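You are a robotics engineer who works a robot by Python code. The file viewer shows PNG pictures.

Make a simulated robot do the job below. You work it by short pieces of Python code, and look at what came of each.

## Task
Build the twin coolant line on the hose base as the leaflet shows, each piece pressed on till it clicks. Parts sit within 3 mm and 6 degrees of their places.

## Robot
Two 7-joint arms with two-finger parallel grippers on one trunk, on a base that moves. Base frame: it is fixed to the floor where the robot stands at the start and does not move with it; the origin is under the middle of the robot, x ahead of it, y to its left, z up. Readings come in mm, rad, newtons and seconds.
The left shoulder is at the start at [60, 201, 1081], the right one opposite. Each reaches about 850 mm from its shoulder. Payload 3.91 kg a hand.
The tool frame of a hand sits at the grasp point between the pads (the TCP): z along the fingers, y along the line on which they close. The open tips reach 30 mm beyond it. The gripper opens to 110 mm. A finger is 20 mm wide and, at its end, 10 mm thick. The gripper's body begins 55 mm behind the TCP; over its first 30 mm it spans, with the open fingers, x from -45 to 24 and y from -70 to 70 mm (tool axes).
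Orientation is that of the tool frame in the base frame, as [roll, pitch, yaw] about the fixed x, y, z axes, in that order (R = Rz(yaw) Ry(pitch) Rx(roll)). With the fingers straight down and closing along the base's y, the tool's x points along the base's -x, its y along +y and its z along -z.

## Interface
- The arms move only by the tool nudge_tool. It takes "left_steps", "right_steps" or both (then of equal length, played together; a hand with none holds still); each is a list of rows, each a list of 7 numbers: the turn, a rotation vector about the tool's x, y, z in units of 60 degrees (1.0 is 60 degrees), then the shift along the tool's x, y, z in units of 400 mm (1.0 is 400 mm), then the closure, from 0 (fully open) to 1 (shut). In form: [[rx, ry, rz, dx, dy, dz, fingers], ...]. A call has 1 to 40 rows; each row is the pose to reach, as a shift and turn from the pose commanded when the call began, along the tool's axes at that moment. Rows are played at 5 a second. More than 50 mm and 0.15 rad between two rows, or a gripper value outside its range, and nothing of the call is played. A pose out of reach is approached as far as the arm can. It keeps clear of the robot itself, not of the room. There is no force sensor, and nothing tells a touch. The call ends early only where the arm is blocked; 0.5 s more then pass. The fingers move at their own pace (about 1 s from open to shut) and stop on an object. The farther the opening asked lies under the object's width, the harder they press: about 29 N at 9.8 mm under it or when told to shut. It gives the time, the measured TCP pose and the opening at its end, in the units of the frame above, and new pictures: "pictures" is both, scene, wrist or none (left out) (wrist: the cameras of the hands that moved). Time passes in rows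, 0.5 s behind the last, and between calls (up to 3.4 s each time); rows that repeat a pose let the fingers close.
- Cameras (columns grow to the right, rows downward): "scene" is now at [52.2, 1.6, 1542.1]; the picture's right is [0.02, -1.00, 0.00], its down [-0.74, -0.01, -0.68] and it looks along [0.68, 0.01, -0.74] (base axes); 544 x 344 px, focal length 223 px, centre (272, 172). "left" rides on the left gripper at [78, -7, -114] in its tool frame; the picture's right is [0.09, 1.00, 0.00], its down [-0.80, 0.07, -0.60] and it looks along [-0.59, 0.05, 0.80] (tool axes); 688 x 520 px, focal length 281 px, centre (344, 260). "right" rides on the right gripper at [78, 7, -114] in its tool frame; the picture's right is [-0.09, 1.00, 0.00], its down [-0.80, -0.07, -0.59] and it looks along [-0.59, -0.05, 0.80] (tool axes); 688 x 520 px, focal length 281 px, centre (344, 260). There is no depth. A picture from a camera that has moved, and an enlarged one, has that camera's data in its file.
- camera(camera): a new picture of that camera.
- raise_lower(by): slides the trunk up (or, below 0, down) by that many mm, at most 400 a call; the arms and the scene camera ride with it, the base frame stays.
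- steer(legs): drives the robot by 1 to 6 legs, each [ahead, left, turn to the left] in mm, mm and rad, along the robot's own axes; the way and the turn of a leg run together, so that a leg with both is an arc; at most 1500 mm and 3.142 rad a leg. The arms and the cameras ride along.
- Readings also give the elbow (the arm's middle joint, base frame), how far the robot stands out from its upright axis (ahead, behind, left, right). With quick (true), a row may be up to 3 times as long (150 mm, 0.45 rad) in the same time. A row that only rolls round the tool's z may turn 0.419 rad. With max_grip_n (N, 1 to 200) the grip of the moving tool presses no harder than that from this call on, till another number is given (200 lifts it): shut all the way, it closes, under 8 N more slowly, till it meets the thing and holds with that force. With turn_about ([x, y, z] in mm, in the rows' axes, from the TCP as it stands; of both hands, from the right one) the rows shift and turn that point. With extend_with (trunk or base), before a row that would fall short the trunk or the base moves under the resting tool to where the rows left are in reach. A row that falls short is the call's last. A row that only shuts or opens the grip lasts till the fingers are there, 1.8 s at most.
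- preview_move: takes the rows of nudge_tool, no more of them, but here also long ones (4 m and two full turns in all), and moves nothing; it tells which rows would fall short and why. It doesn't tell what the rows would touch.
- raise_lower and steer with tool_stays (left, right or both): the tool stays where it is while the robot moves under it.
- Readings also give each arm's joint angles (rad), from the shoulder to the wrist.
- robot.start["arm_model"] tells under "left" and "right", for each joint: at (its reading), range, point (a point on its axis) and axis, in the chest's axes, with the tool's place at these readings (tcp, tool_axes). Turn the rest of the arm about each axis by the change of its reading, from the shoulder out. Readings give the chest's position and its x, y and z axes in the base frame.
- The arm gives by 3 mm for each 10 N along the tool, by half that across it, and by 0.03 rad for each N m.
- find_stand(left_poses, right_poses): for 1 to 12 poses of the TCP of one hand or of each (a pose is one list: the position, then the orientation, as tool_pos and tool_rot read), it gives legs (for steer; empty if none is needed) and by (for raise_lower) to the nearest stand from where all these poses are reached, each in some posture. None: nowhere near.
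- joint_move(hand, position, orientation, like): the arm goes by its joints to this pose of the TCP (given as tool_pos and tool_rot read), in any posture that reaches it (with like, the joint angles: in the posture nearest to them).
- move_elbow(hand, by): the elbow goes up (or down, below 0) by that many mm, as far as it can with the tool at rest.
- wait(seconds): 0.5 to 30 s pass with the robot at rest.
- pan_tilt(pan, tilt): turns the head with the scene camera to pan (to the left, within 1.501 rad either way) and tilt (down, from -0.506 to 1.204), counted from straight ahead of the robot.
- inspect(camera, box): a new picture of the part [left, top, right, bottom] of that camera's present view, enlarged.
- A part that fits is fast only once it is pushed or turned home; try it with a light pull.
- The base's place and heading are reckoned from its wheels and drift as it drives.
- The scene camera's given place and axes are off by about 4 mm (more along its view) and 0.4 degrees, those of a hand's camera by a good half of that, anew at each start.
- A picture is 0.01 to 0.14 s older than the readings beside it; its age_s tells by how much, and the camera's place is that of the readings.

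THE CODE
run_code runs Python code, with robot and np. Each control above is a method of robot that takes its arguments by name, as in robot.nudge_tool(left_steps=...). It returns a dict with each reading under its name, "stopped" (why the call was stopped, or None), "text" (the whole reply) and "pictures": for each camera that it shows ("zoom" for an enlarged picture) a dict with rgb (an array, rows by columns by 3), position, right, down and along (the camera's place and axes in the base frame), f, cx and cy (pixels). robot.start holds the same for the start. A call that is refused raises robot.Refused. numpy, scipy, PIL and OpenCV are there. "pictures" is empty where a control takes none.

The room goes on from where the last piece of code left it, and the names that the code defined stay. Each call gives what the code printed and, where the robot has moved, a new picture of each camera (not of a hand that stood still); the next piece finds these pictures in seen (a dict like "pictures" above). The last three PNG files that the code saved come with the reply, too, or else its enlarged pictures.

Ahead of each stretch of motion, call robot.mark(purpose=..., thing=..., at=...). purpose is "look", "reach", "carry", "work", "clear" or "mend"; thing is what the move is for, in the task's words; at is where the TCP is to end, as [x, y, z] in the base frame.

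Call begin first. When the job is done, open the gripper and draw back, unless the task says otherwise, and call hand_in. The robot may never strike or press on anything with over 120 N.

Request:
begin()

```text
The code runs in /workdir/runs/start0.
time: 0.0
left_tool_pos: [406.9, 183.6, 1142.5]
left_tool_rot: [3.141, -0.001, -3.14]
left_gripper_width: 110.0
left_joint angles: [-0.297, 0.187, 0.014, 1.667, -0.34, 1.407, 0.387]
left_elbow: [118.9, 297.8, 1399.3]
right_tool_pos: [355.6, -125.6, 1207.7]
right_tool_rot: [-3.142, -0.002, 3.141]
right_gripper_width: 109.9
right_joint angles: [-0.323, 0.119, 0.265, 1.614, -0.319, 1.613, 0.607]
right_elbow: [98.7, -304.5, 1403.4]
trunk travel left (down, up): [-525.0, 65.0]
robot x, y, heading: [3.6, 2.0, 0.001]
stands out: [456.0, 287.0, 369.0, 381.0]
chest position: [0.4, 0.1, 1080.3]
chest axes: [[1.0, 0.0, -0.0013], [0.0, 1.0, -0.0001], [0.0013, 0.0001, 1.0]]
head pan, tilt: [0.019, 0.826]
at 0 s; pictures: scene, right, left
```

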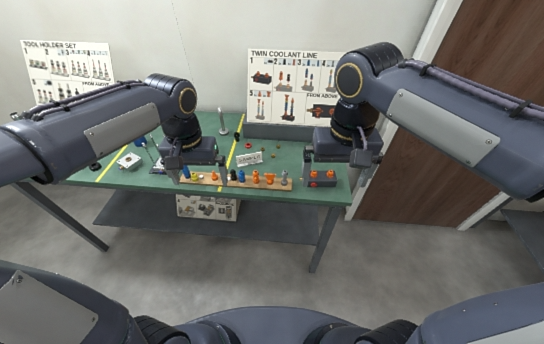

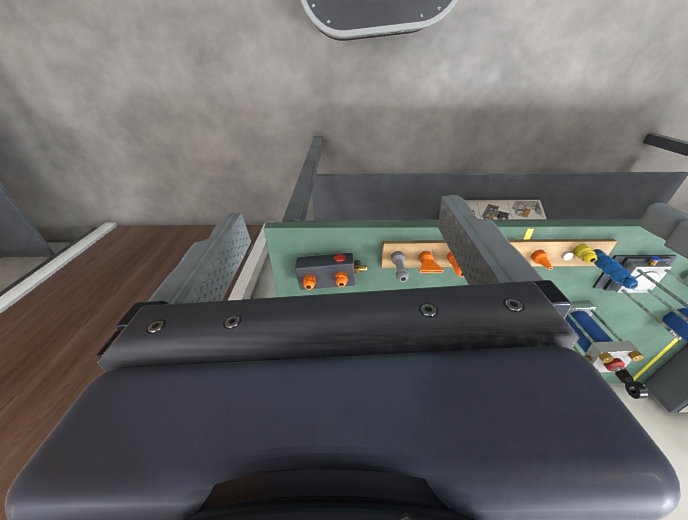

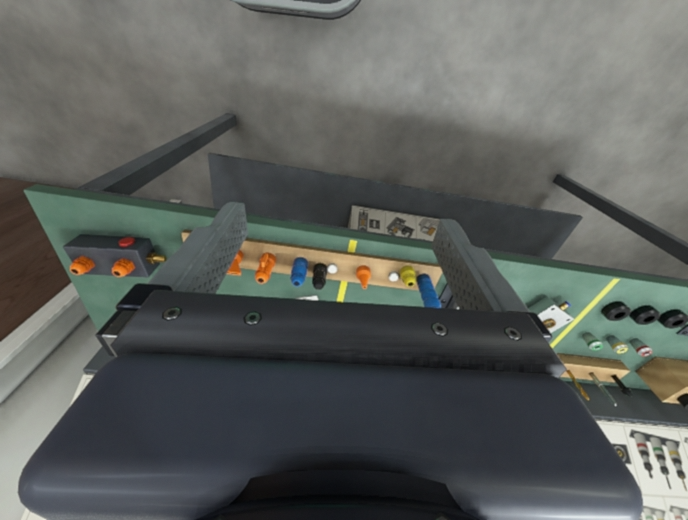

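```python
print(robot.start.keys())
print(robot.start['arm_model'])
from PIL import Image
def save(p,name,sc=1):
    im=Image.fromarray(p['rgb'])
    if sc!=1: im=im.resize((int(im.width*sc),int(im.height*sc)),Image.LANCZOS)
    im.save(name)
r=robot.inspect(camera='scene',box=[240,42,350,132]); print(r['text']); save(r['pictures']['zoom'],'a.png')
print(r['pictures']['zoom']['rgb'].shape)
r=robot.inspect(camera='scene',box=[170,150,260,205]); save(r['pictures']['zoom'],'b.png')
r=robot.inspect(camera='scene',box=[250,150,345,205]); save(r['pictures']['zoom'],'c.png')
```

```text
dict_keys(['stopped', 'text', 'time', 'left_tool_pos', 'left_tool_rot', 'left_gripper_width', 'left_joint angles', 'left_elbow', 'right_tool_pos', 'right_tool_rot', 'right_gripper_width', 'right_joint angles', 'right_elbow', 'trunk travel left (down, up)', 'robot x, y, heading', 'stands out', 'chest position', 'chest axes', 'head pan, tilt', 'pictures', 'arm_model'])
{'left': {'at': [-0.29618, 0.18692, 0.01431, 1.66766, -0.34016, 1.40743, 0.38676], 'range': [[-2.25147, 2.25147], [-1.46608, 2.05949], [-2.56563, 2.56563], [0.03491, 2.6529], [-2.86234, 2.86234], [-2.00713, 2.00713], [-3.00197, 3.00197]], 'point': [[58.8, 146.2, -150.9], [58.6, 201.3, 0.3], [76.5, 230.3, 95.8], [118.3, 298.0, 318.7], [209.5, 260.8, 302.6], [403.5, 181.9, 268.4], [403.6, 181.9, 198.4]], 'axis': [[-0.0012, 0.3428, 0.9394], [0.2923, 0.8985, -0.3275], [-0.1765, -0.2859, -0.9419], [0.3058, 0.8936, -0.3286], [-0.9142, 0.372, 0.1611], [0.3771, 0.9262, 0.0008], [-0.0017, -0.0001, 1.0]], 'slides': [False, False, False, False, False, False, False], 'tcp': [403.8, 181.9, 63.4], 'tool_axes': [[-1.0, -0.0001, -0.0017], [-0.0001, 1.0, 0.0001], [0.0017, 0.0001, -1.0]]}, 'right': {'at': [-0.32219, 0.11798, 0.26529, 1.61408, -0.32027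, 1.61234, 0.60772], 'range': [[-2.25147, 2.25147], [-1.46608, 2.05949], [-2.56563, 2.56563], [0.03491, 2.6529], [-2.86234, 2.86234], [-2.00713, 2.00713], [-3.00197, 3.00197]], 'point': [[58.8, -146.3, -150.9], [58.6, -201.5, 0.3], [69.8, -232.5, 96.2], [95.9, -304.8, 320.0], [177.8, -247.8, 324.2], [351.8, -126.9, 333.3], [351.9, -126.8, 263.3]], 'axis': [[0.0012, 0.343, -0.9394], [-0.3171, 0.891, 0.3249], [0.1103, -0.3056, 0.9458], [-0.5529, 0.7718, 0.3139], [0.8204, 0.5703, 0.0428], [-0.5708, 0.8211, -0.0006], [0.0015, 0.0003, -1.0]], 'slides': [False, False, False, False, False, False, False], 'tcp': [352.1, -126.8, 128.3], 'tool_axes': [[-1.0, 0.0003, -0.0015], [0.0003, 1.0, 0.0003], [0.0015, 0.0003, -1.0]]}}
3.82 times; it has an f, cx and cy of its own
(344, 544, 3)
at 0 s; pictures: a.png, b.png, c.png
```

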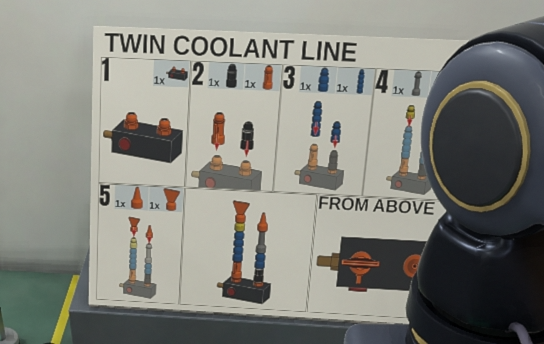

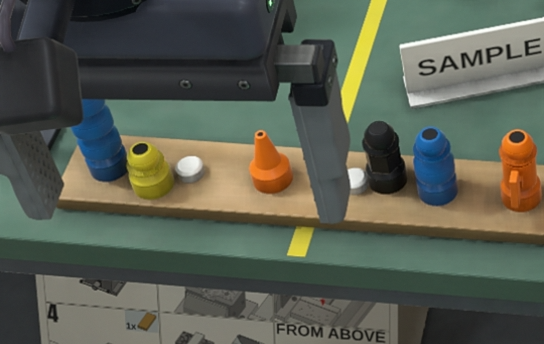

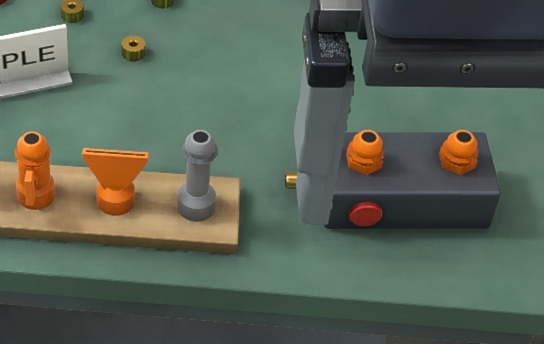

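```python
r=robot.inspect(camera='scene',box=[248,55,302,93]); print(r['text']); save(r['pictures']['zoom'],'a.png',2)
r=robot.inspect(camera='scene',box=[290,55,344,93]); save(r['pictures']['zoom'],'b.png',2)
r=robot.inspect(camera='scene',box=[245,87,305,125]); save(r['pictures']['zoom'],'c.png',2)
```

```text
9.05 times; it has an f, cx and cy of its own
at 0 s; pictures: a.png, b.png, c.png
```

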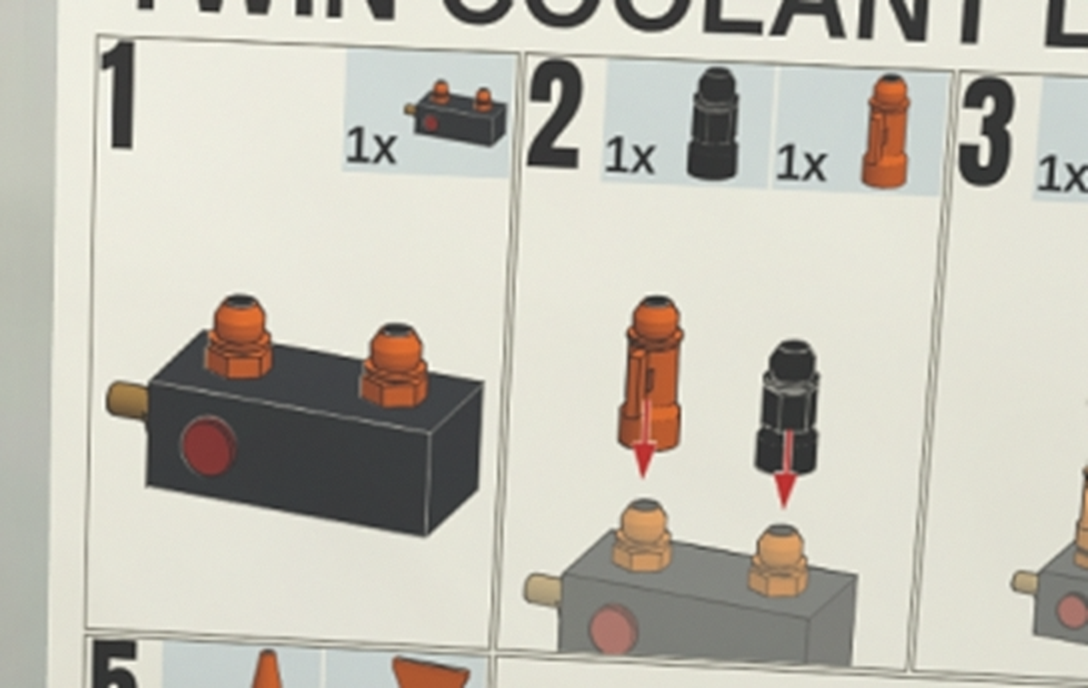

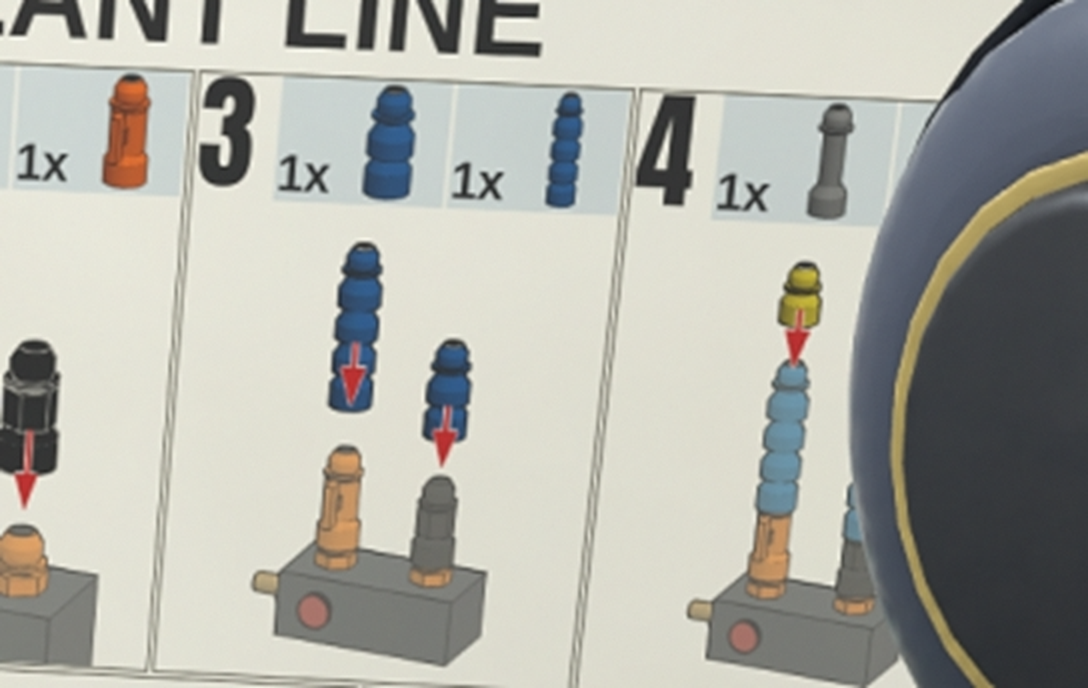

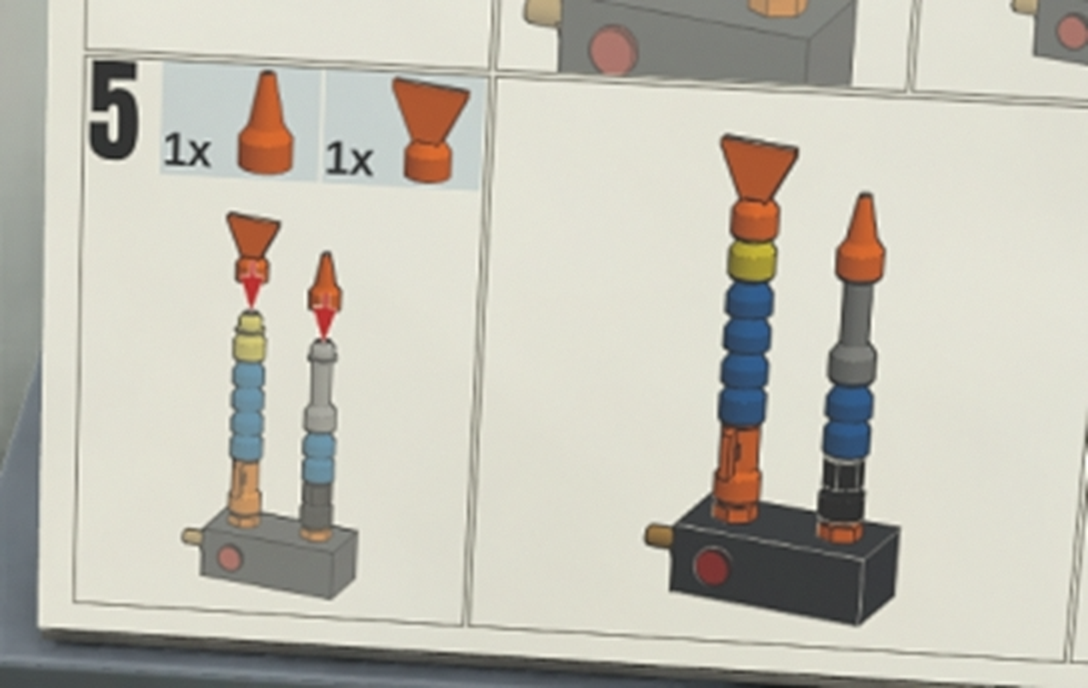

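```python
r=robot.inspect(camera='scene',box=[295,90,349,128]); print(r['text']); save(r['pictures']['zoom'],'a.png',2)
r=robot.inspect(camera='right',box=[280,220,480,310]); save(r['pictures']['zoom'],'b.png',1.5)
r=robot.inspect(camera='left',box=[230,220,460,320]); save(r['pictures']['zoom'],'c.png',1.5)
for k,p in robot.start['pictures'].items(): print(k,{a:b for a,b in p.items() if a!='rgb'})
```

```text
9.05 times; it has an f, cx and cy of its own
scene {'position': array([  52.2,    1.6, 1542.1]), 'right': array([ 0.0189, -0.9998,  0.    ]), 'down': array([-0.736 , -0.014 , -0.6769]), 'along': array([ 0.6767,  0.0128, -0.7361]), 'f': 223.1, 'cx': 272.0, 'cy': 172.0, 'age_s': 0.089}
right {'position': array([ 277.3, -120.4, 1319.8]), 'right': array([0.0887, 0.9961, 0.0012]), 'down': array([ 0.8026, -0.0721,  0.5921]), 'along': array([ 0.5898, -0.0516, -0.8059]), 'f': 280.7, 'cx': 344.0, 'cy': 260.0, 'age_s': 0.089}
left {'position': array([ 328.8,  174.6, 1257.3]), 'right': array([-8.700e-02,  9.962e-01,  1.000e-04]), 'down': array([0.8019, 0.0699, 0.5933]), 'along': array([ 0.591 ,  0.0516, -0.8049]), 'f': 280.7, 'cx': 344.0, 'cy': 260.0, 'age_s': 0.093}
at 0 s; pictures: a.png, b.png, c.png
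```

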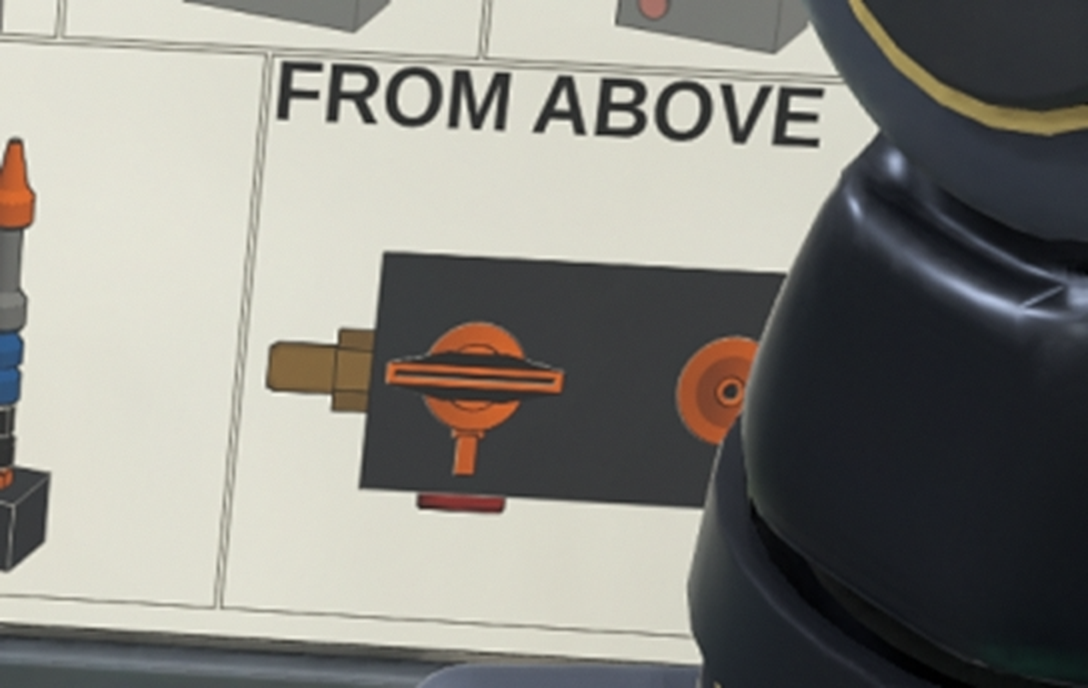

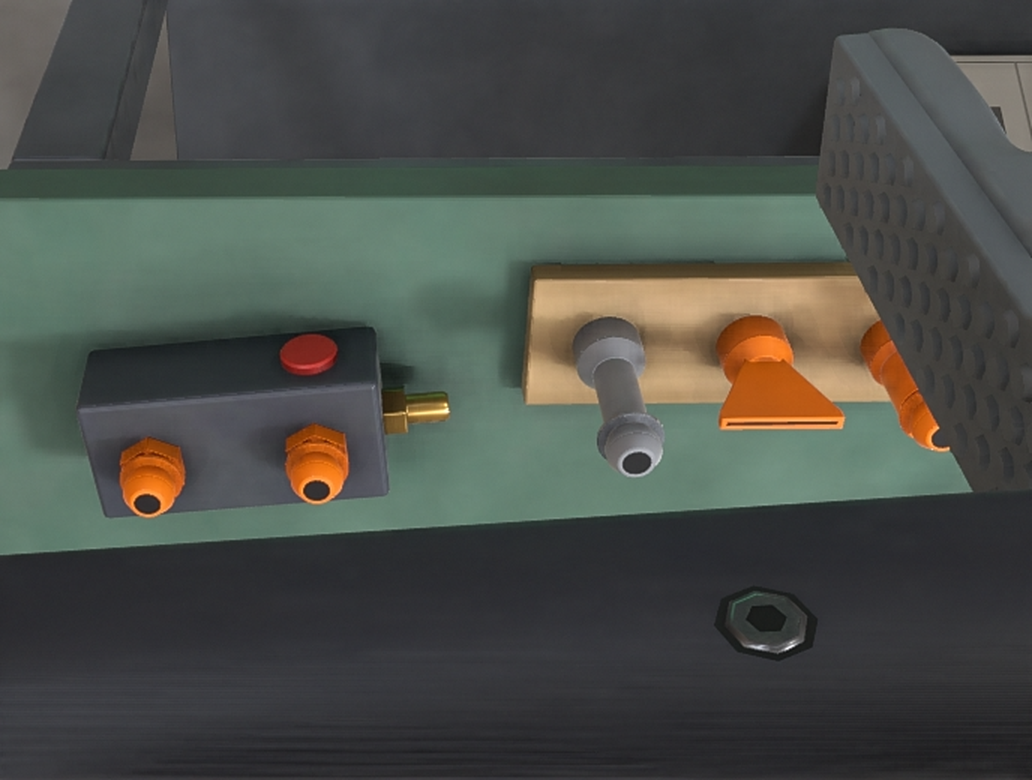

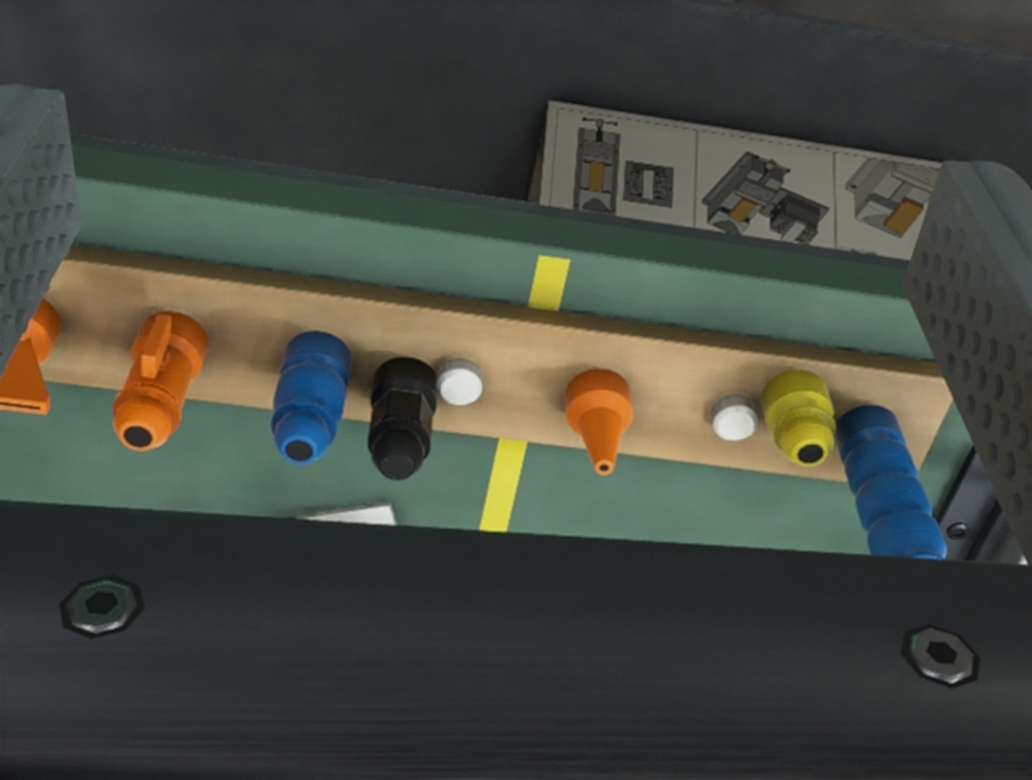

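```python
import cv2, pickle
from scipy.spatial.transform import Rotation as Rot
def ray(p,u,v):
    d=np.array(p['along'])+np.array(p['right'])*(u-p['cx'])/p['f']+np.array(p['down'])*(v-p['cy'])/p['f']
    return np.array(p['position'],float), d/np.linalg.norm(d)
def proj(p,X):
    d=np.array(X,float)-p['position']; z=d@p['along']
    return np.stack([p['cx']+p['f']*(d@p['right'])/z, p['cy']+p['f']*(d@p['down'])/z],-1)
def tri(rays):
    A=np.zeros((3,3));b=np.zeros(3)
    for o,d in rays:
        M=np.eye(3)-np.outer(d,d);A+=M;b+=M@o
    X=np.linalg.solve(A,b)
    return X,[float(np.linalg.norm(np.cross(X-o,d))) for o,d in rays]
def onz(p,u,v,z):
    o,d=ray(p,u,v); return o+d*(z-o[2])/d[2]
Z={}
def zoom(name,cam,box,sc=1,sv=True):
    r=robot.inspect(camera=cam,box=list(map(int,box))); p=r['pictures']['zoom']; Z[name]=p
    if sv: save(p,name+'.png',sc)
    print(name,p['rgb'].shape,p['f'],p['cx'],p['cy'])
    return p
zoom('s1','scene',[268,157,340,197],2)
zoom('s2','scene',[212,157,284,197],2)
zoom('s3','scene',[164,150,236,190],2)
```

```text
s1 (344, 544, 3) 1685.4 30.2 134.2
s2 (344, 544, 3) 1685.4 453.3 134.2
s3 (344, 544, 3) 1685.4 816.0 187.1
at 0 s; pictures: s1.png, s2.png, s3.png
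```

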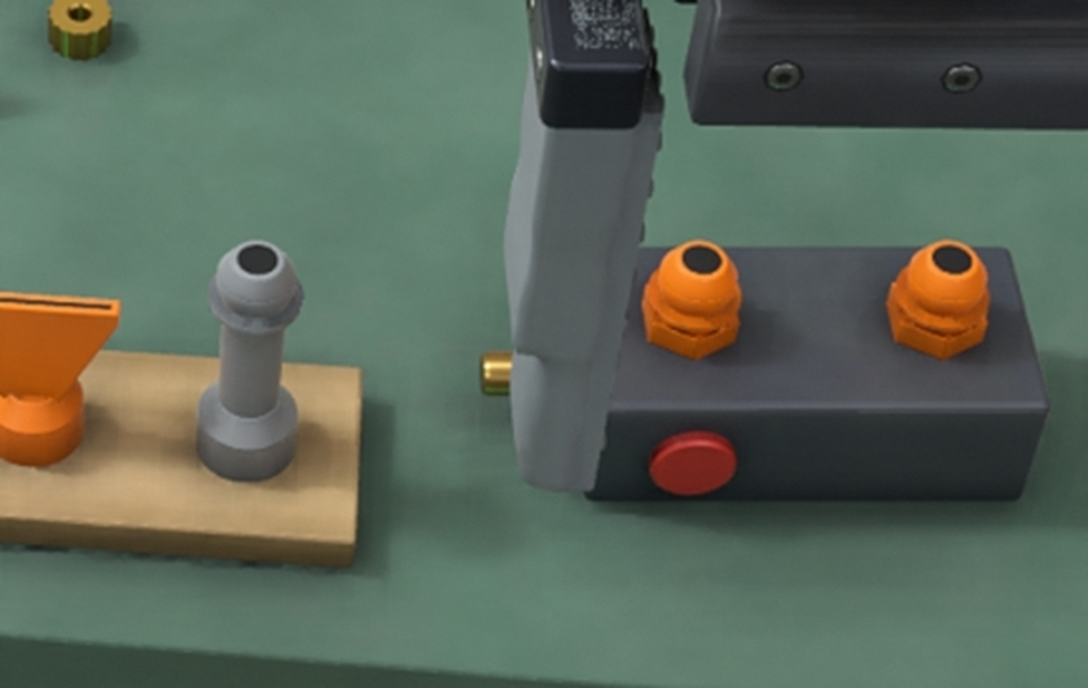

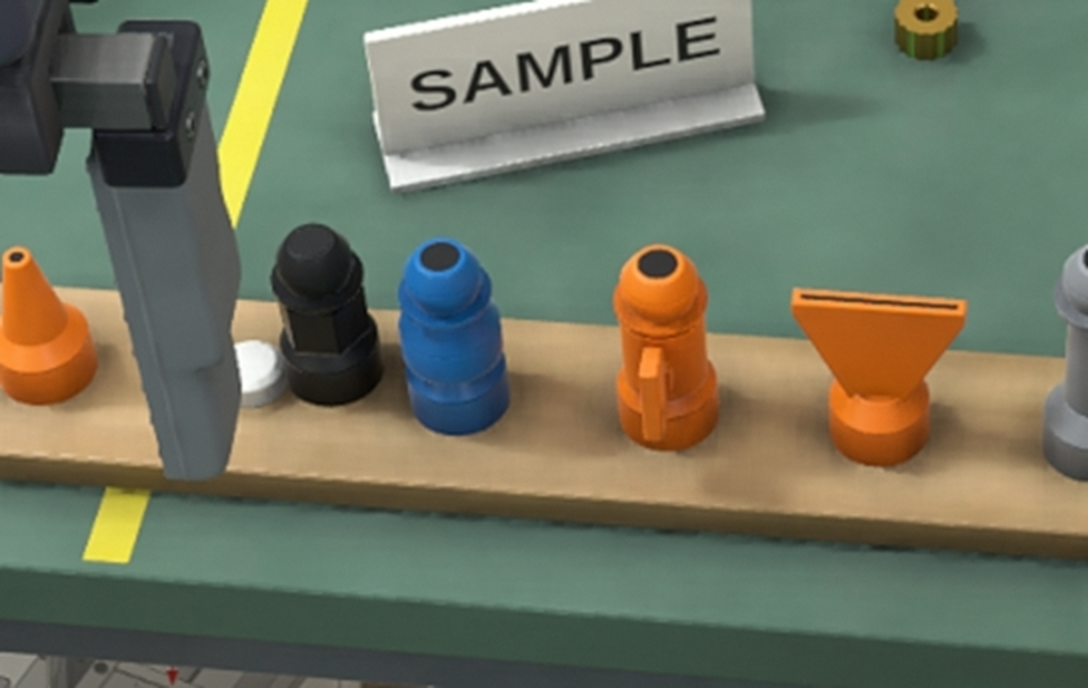

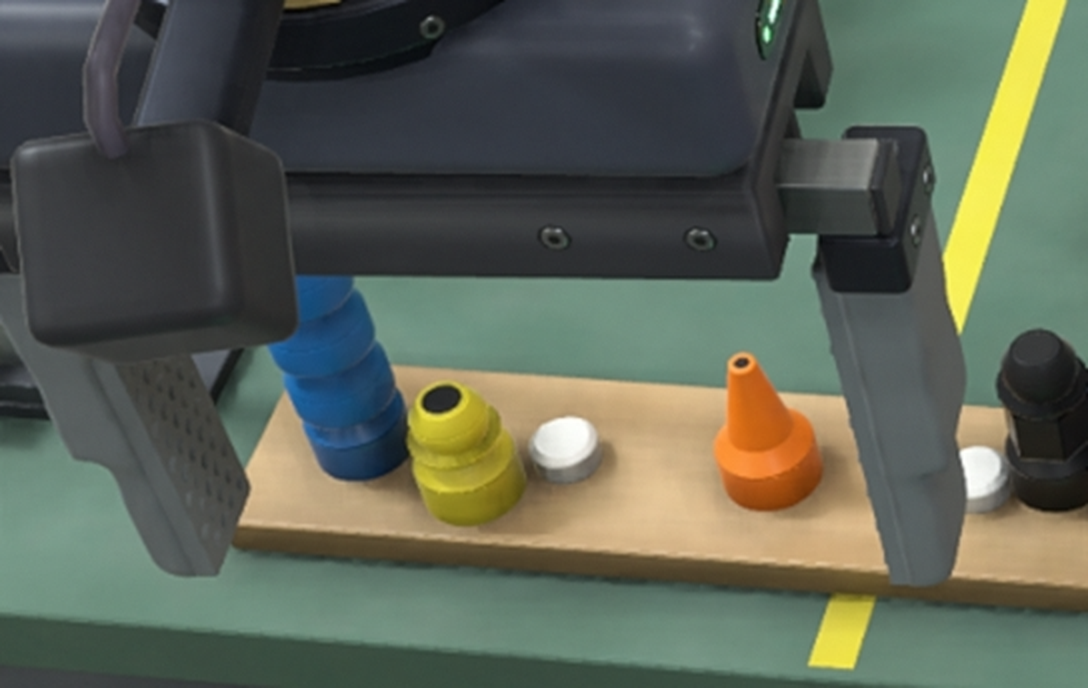

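```python
zoom('r1','right',[285,225,415,310],1.5)
zoom('l1','left',[55,215,185,300],1.5)
zoom('r2','right',[520,225,650,310],1.5)
```

```text
r1 (520, 688, 3) 1485.5 312.2 220.3
l1 (520, 688, 3) 1485.5 1529.5 273.2
r2 (520, 688, 3) 1485.5 -931.4 220.3
at 0 s; pictures: r1.png, l1.png, r2.png
```

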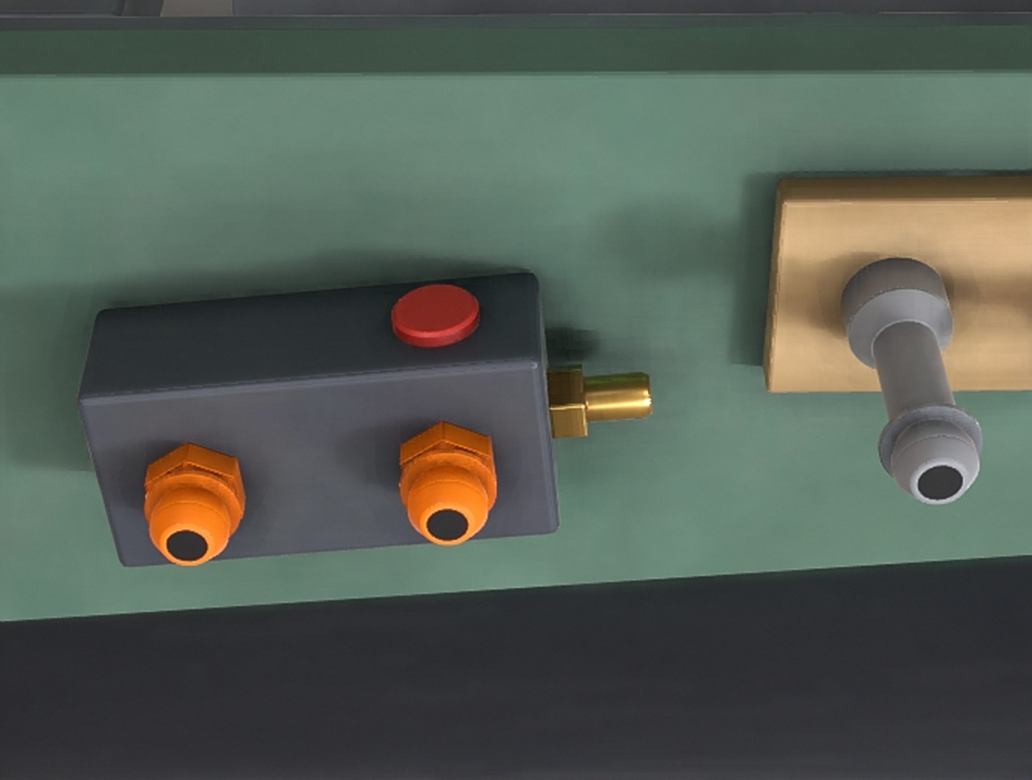

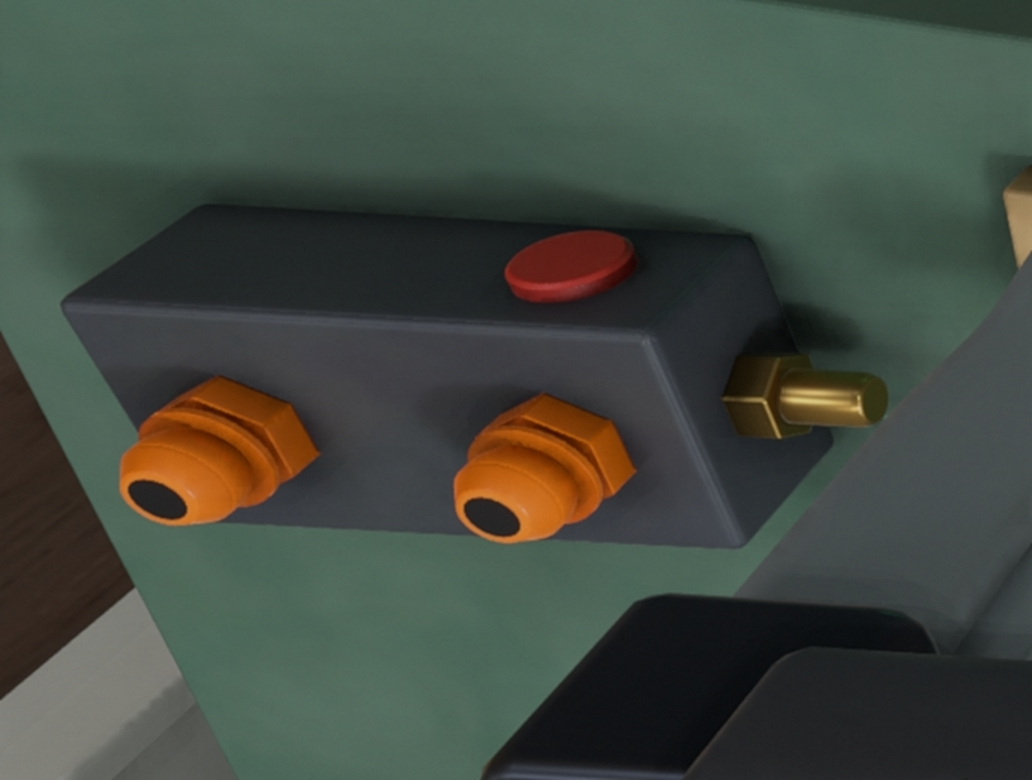

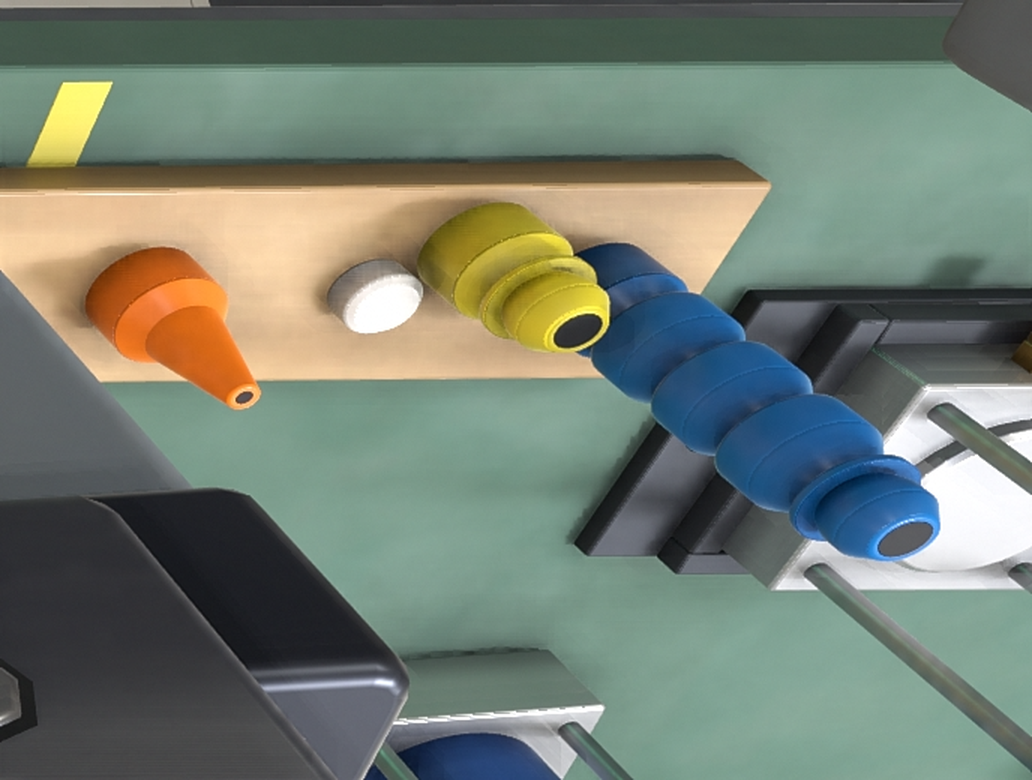

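```python
zoom('l2','left',[230,230,360,315],1.5)
zoom('l3','left',[335,235,465,320],1.5)
def hole(p,u,v,rad=25,sc=1):
    u/=sc;v/=sc
    g=p['rgb'].astype(float)
    x0,y0=int(u),int(v)
    c=g[y0-1:y0+2,x0-1:x0+2].reshape(-1,3).mean(0)
    xs,ys=max(0,x0-rad),max(0,y0-rad)
    w=g[ys:y0+rad+1,xs:x0+rad+1]
    d=np.linalg.norm(w-c,axis=2)
    best=None
    # threshold at about half the contrast
    m0=(d<18).astype(np.uint8); n,l=cv2.connectedComponents(m0); m0=(l==l[y0-ys,x0-xs]).astype(np.uint8)
    ring=(cv2.dilate(m0,np.ones((9,9)))-cv2.dilate(m0,np.ones((5,5))))>0
    th=np.median(d[ring])/2
    n,l=cv2.connectedComponents((d<th).astype(np.uint8),connectivity=4)
    m=l==l[y0-ys,x0-xs]
    yy,xx=np.nonzero(m)
    ev=np.sqrt(np.linalg.eigvalsh(np.cov(xx,yy)))*4
    return xx.mean()+xs+0.5,yy.mean()+ys+0.5,ev
obs={
'baseL':[('s1',702,259,2),('r1',447,524,1.5),('l1',492,517,1.5)],
'baseR':[('s1',952,259,2),('r1',186,545,1.5),('l1',157,499,1.5)],
'grey':[('s1',257,259,2),('r1',940,482,1.5)],
'yellow':[('s3',441,398,2),('r2',577,330,1.5)],
'round':[('s3',741,361,2),('r2',244,396,1.5)],
}
for k,o in obs.items():
    rs=[]
    for n,u,v,s in o:
        a,b,ev=hole(Z[n],u,v,sc=s); print(k,n,round(a*s,1),round(b*s,1),ev.round(1)); rs.append(ray(Z[n],a,b))
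    print(k,tri(rs))
```

```text
l2 (520, 688, 3) 1485.5 603.3 193.8
l3 (520, 688, 3) 1485.5 47.6 167.4
baseL s1 701.7 259.8 [14.  20.2]
baseL r1 447.5 524.8 [21.  27.7]
baseL l1 491.9 517.4 [22.  40.2]
baseL (array([ 633.73450856, -153.42975545,  915.71978068]), [3.7148935252249218, 4.021639132562265, 2.3922261825560014])
baseR s1 952.3 259.6 [13.7 20.4]
baseR r1 187.1 545.8 [20.5 27.9]
baseR l1 157.5 499.7 [21.3 42.3]
baseR (array([ 634.54274328, -216.74686902,  916.06284825]), [3.7300178094328995, 4.265809023534877, 2.279903398816014])
grey s1 257.9 259.7 [14.7 20.3]
grey r1 940.2 482.7 [22.5 30.5]
grey (array([632.26787483, -37.78237117, 912.94052583]), [1.6881853210497915, 1.68818532104972])
yellow s3 441.5 399.6 [13.5 20.6]
yellow r2 577.9 331.1 [19.  35.5]
yellow (array([633.64319311, 321.94174588, 892.27233337]), [0.8385214024261392, 0.8385214024262689])
numpy/_core/fromnumeric.py:3860: RuntimeWarning: Mean of empty slice.
  return _methods._mean(a, axis=axis, dtype=dtype,
numpy/_core/_methods.py:144: RuntimeWarning: invalid value encountered in scalar divide
  ret = ret.dtype.type(ret / rcount)
round s3 741.0 361.0 [58.9 58.9]
round r2 244.5 397.5 [ 7.2 12.9]
round (array([642.37655996, 244.3139946 , 898.61162537]), [1.23288138239668, 1.232881382396676])
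at 0 s; pictures: l2.png, l3.png
```

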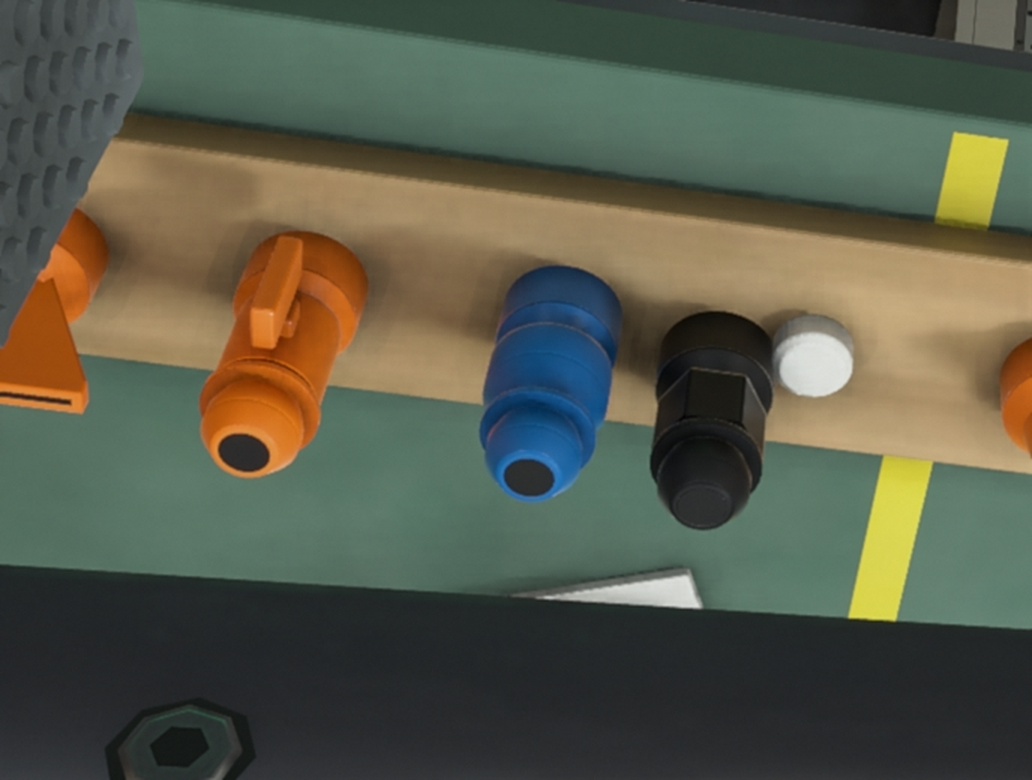

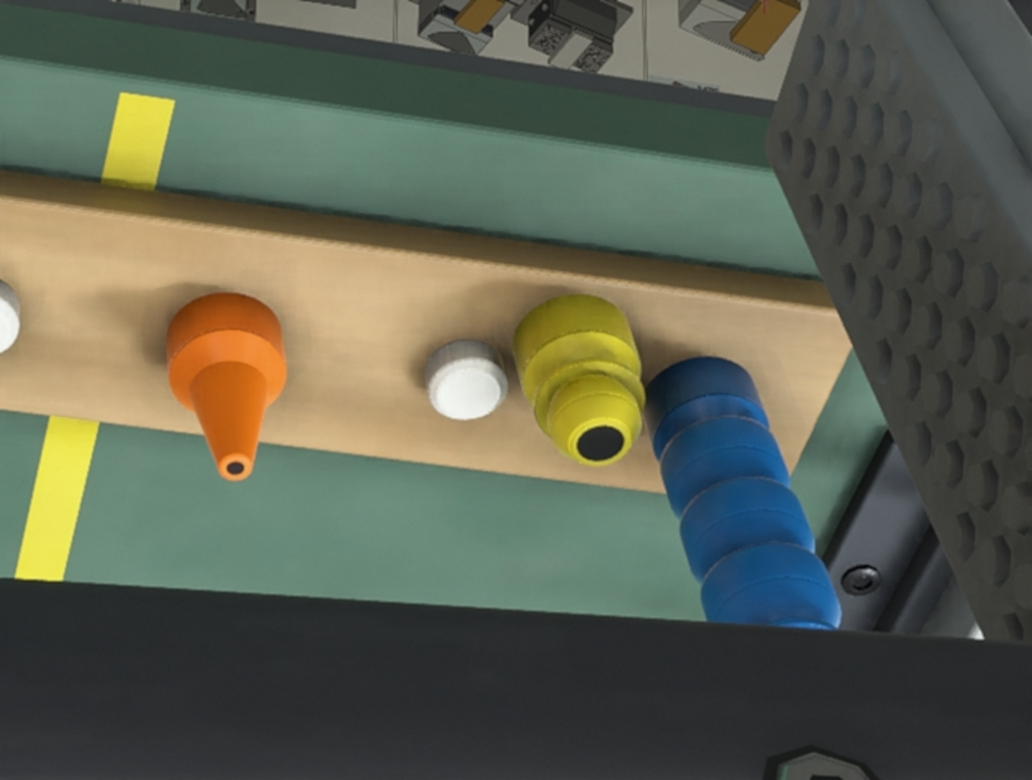

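```python
from scipy.optimize import least_squares
obs={
'baseL':[('s1',701.7,259.8,2),('r1',447.5,524.8,1.5),('l1',491.9,517.4,1.5)],
'baseR':[('s1',952.3,259.6,2),('r1',187.1,545.8,1.5),('l1',157.5,499.7,1.5)],
'grey':[('s1',257.9,259.7,2),('r1',940.2,482.7,1.5)],
'yellow':[('s3',441.5,399.6,2),('r2',577.9,331.1,1.5),('l3',600,442.5,1.5)],
'round':[('s3',741.5,361.5,2),('r2',244.5,397.5,1.5),('l3',235.5,467.5,1.5)],
'valve':[('s2',657.5,263.5,2),('l2',243.5,453,1.5)],
'short':[('s2',439.5,256.5,2),('l2',529,477.5,1.5)],
'black':[('s2',314,241,2),('l2',702,504,1.5)],
'peg':[('s3',564,440,2),('r2',384,305,1.5),('l3',468,390,1.5)],
'bTR':[('s1',1047,407,2),('r1',80,402,1.5),('l1',63,303,1.5)],
'bTL':[('r1',544,360,1.5),('l1',647,335,1.5)],
'bBR':[('s1',1022,499,2),('r1',98,311,1.5),('l1',203,205,1.5)],
'bBL':[('r1',537,273,1.5),('l1',752,236,1.5)],
'bTLrear':[('r1',558,531,1.5),('l1',741,548,1.5)],
'bTRrear':[('s1',1008,248,2),('r1',120,566,1.5)],
'boardR':[('s1',355,543,2),('r1',779,200,1.5)],
'boardRrear':[('s1',361,368,2),('r1',769,392,1.5)],
'tapeR':[('s3',855,668,2),('r2',64,83,1.5),('l3',120,93,1.5)],
'tapeL':[('s3',808,665,2),('r2',112,83,1.5),('l3',175,99,1.5)],
}
def corr(p,c):
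    R=Rot.from_rotvec(c[3:]).as_matrix()
    q=dict(p); q['position']=np.array(p['position'])+c[:3]
    for k in('right','down','along'): q[k]=R@np.array(p[k])
    return q
names=list(obs)
X0=np.array([tri([ray(Z[n],u/s,v/s) for n,u,v,s in obs[k]])[0] for k in names])
ci={'s':0,'r':1,'l':2}
def res(x):
    C=x[:18].reshape(3,6);X=x[18:].reshape(-1,3);r=[]
    for k,P in zip(names,X):
        for n,u,v,s in obs[k]:
            r+=list((proj(corr(Z[n],C[ci[n[0]]]),P)-[u/s,v/s])/1.0)
    r+=list(C[0]/[3,3,3,.006,.006,.006])+list(C[1]/[2,2,2,.004,.004,.004])+list(C[2]/[2,2,2,.004,.004,.004])
    return np.array(r)
s=least_squares(res,np.r_[np.zeros(18),X0.ravel()],x_scale='jac')
C0=s.x[:18].reshape(3,6);P0=dict(zip(names,s.x[18:].reshape(-1,3)))
np.set_printoptions(suppress=True,precision=3,linewidth=160)
print(C0, np.abs(s.fun[:-18]).max(), s.fun[:-18].std())
for k in names: print(k,P0[k].round(1))
for z in (0,100,200,300): print(onz(robot.start['pictures']['right'],380,38,z))
```

```text
[[-0.844 -1.553  1.544 -0.001  0.001 -0.005]
 [ 1.553  1.104 -0.333 -0.001 -0.003  0.   ]
 [-1.178 -0.413 -0.353  0.001  0.002 -0.   ]] 0.905929999838861 0.2873888261502588
baseL [ 634.6 -155.6  914.8]
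baseR [ 635.8 -219.3  914.6]
grey [615.3 -41.4 933.6]
yellow [627.7 312.8 901.7]
round [634.8 235.7 909.2]
valve [622.8  69.7 922.5]
short [626.9 125.2 919.7]
black [638.5 159.5 911.5]
peg [638.7 290.7 873.6]
bTR [ 609.1 -244.2  888.6]
bTL [ 604.9 -129.6  891.2]
bBR [ 609.3 -245.1  850.7]
bBL [ 605.8 -130.3  852.8]
bTLrear [ 661.1 -129.8  890. ]
bTRrear [ 671.2 -246.6  880.9]
boardR [585.7 -69.1 858.3]
boardRrear [641.6 -72.7 863.2]
tapeR [579.6 206.9 853.7]
tapeL [580.9 219.  852.9]
[242.509  17.558   0.   ]
[245.145   7.105 100.   ]
[247.781  -3.348 200.   ]
[250.417 -13.801 300.   ]
at 0 s; pictures: none, as the robot has not moved
```

```python
robot.mark(purpose='reach',thing='pieces of the coolant line on the board',at=[557,74,1142])
r=robot.steer(legs=[[150,-110,0]]); print(r['text']); last=r
```

```text
time: 1.9
left_tool_pos: [558.3, 71.5, 1142.6]
left_tool_rot: [3.141, -0.003, -3.14]
left_gripper_width: 110.0
left_joint angles: [-0.297, 0.188, 0.014, 1.665, -0.34, 1.41, 0.386]
left_elbow: [269.6, 187.9, 1399.4]
right_tool_pos: [507.4, -236.1, 1208.4]
right_tool_rot: [-3.142, -0.003, 3.141]
right_gripper_width: 109.9
right_joint angles: [-0.323, 0.12, 0.265, 1.611, -0.319, 1.614, 0.607]
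right_elbow: [249.6, -412.0, 1401.2]
trunk travel left (down, up): [-525.0, 65.0]
robot x, y, heading: [151.1, -107.6, -0.002]
stands out: [457.0, 287.0, 368.0, 381.0]
chest position: [153.4, -110.4, 1081.1]
chest axes: [[1.0, 0.0004, -0.0017], [-0.0004, 1.0, 0.0001], [0.0017, -0.0001, 1.0]]
head pan, tilt: [0.019, 0.826]
at 2 s; pictures: scene, right, left
```

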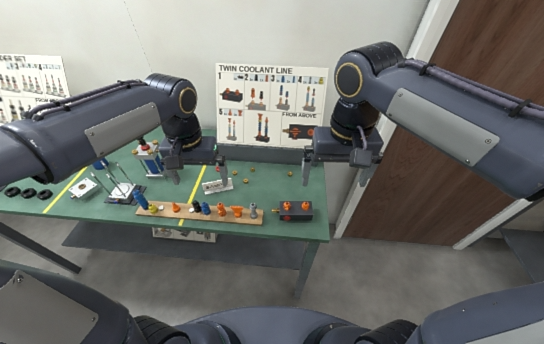

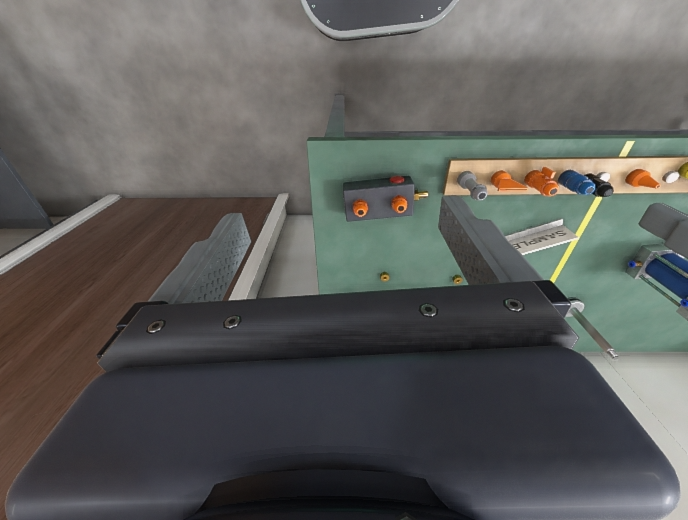

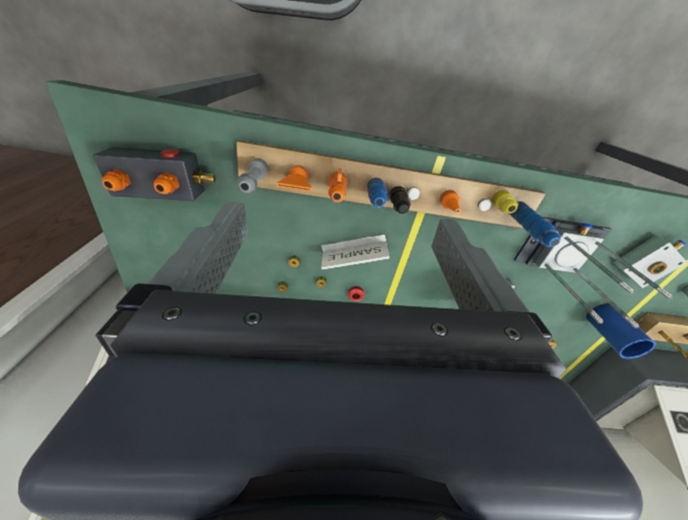

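```python
S1=seen
zoom('lf1','scene',[210,58,330,152],2)
zoom('lf2','scene',[272,72,326,112],2)
zoom('lf3','scene',[272,110,326,150],2)
```

```text
lf1 (344, 544, 3) 816.3 279.3 417.2
lf2 (344, 544, 3) 1918.4 39.8 860.0
lf3 (344, 544, 3) 1918.4 39.8 533.2
at 2 s; pictures: lf1.png, lf2.png, lf3.png
```

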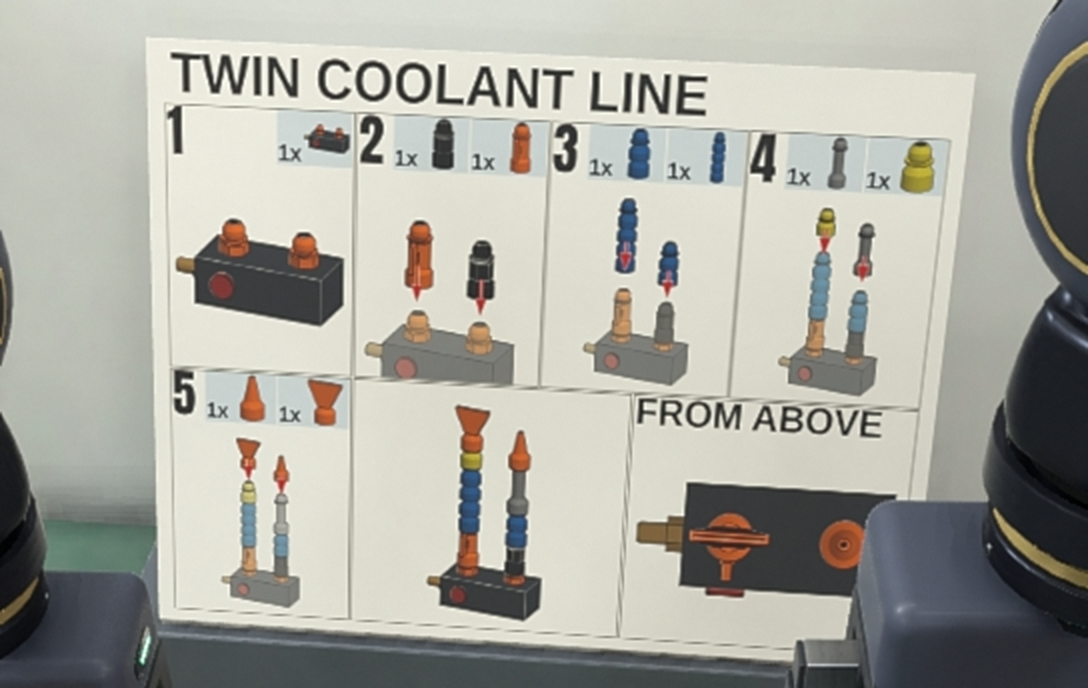

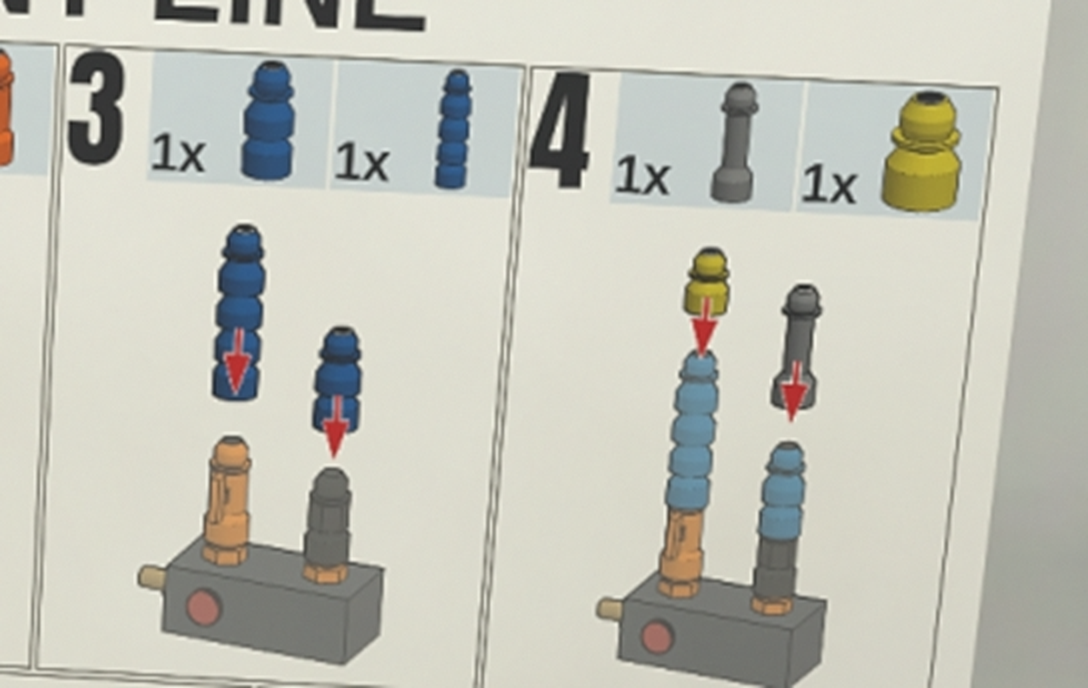

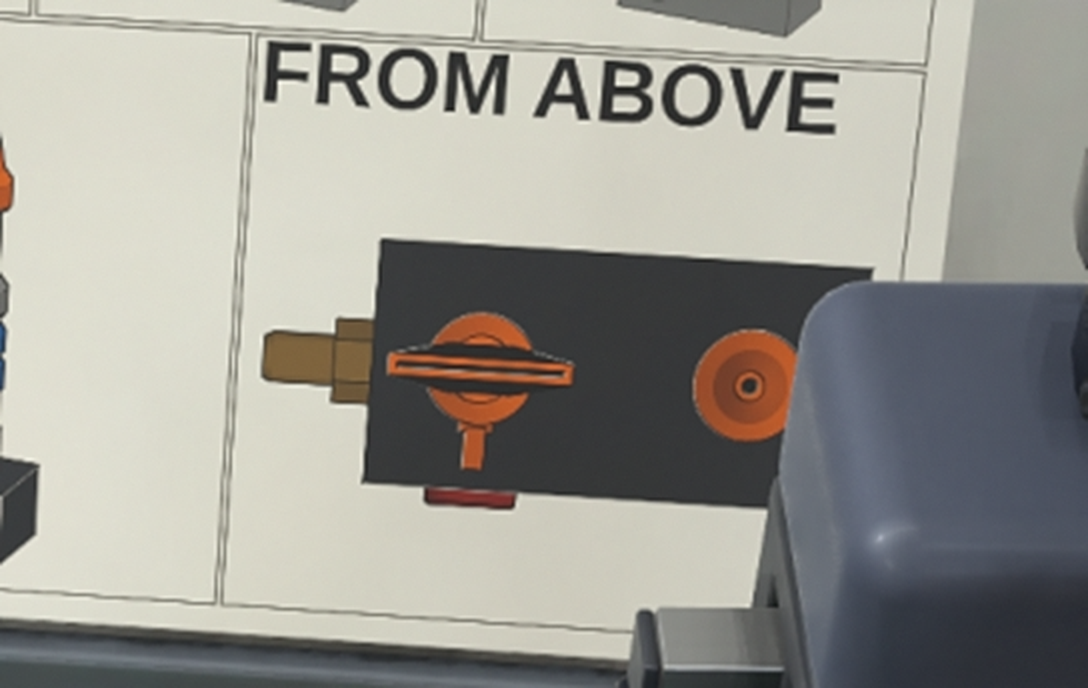

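```python
zoom('S1','scene',[245,190,320,235],2)
zoom('S2','scene',[180,188,255,233],2)
zoom('S3','scene',[122,182,197,227],2)
```

```text
S1 (344, 544, 3) 1618.0 195.8 -121.8
S2 (344, 544, 3) 1618.0 667.3 -107.3
S3 (344, 544, 3) 1618.0 1088.0 -63.7
at 2 s; pictures: S1.png, S2.png, S3.png
```

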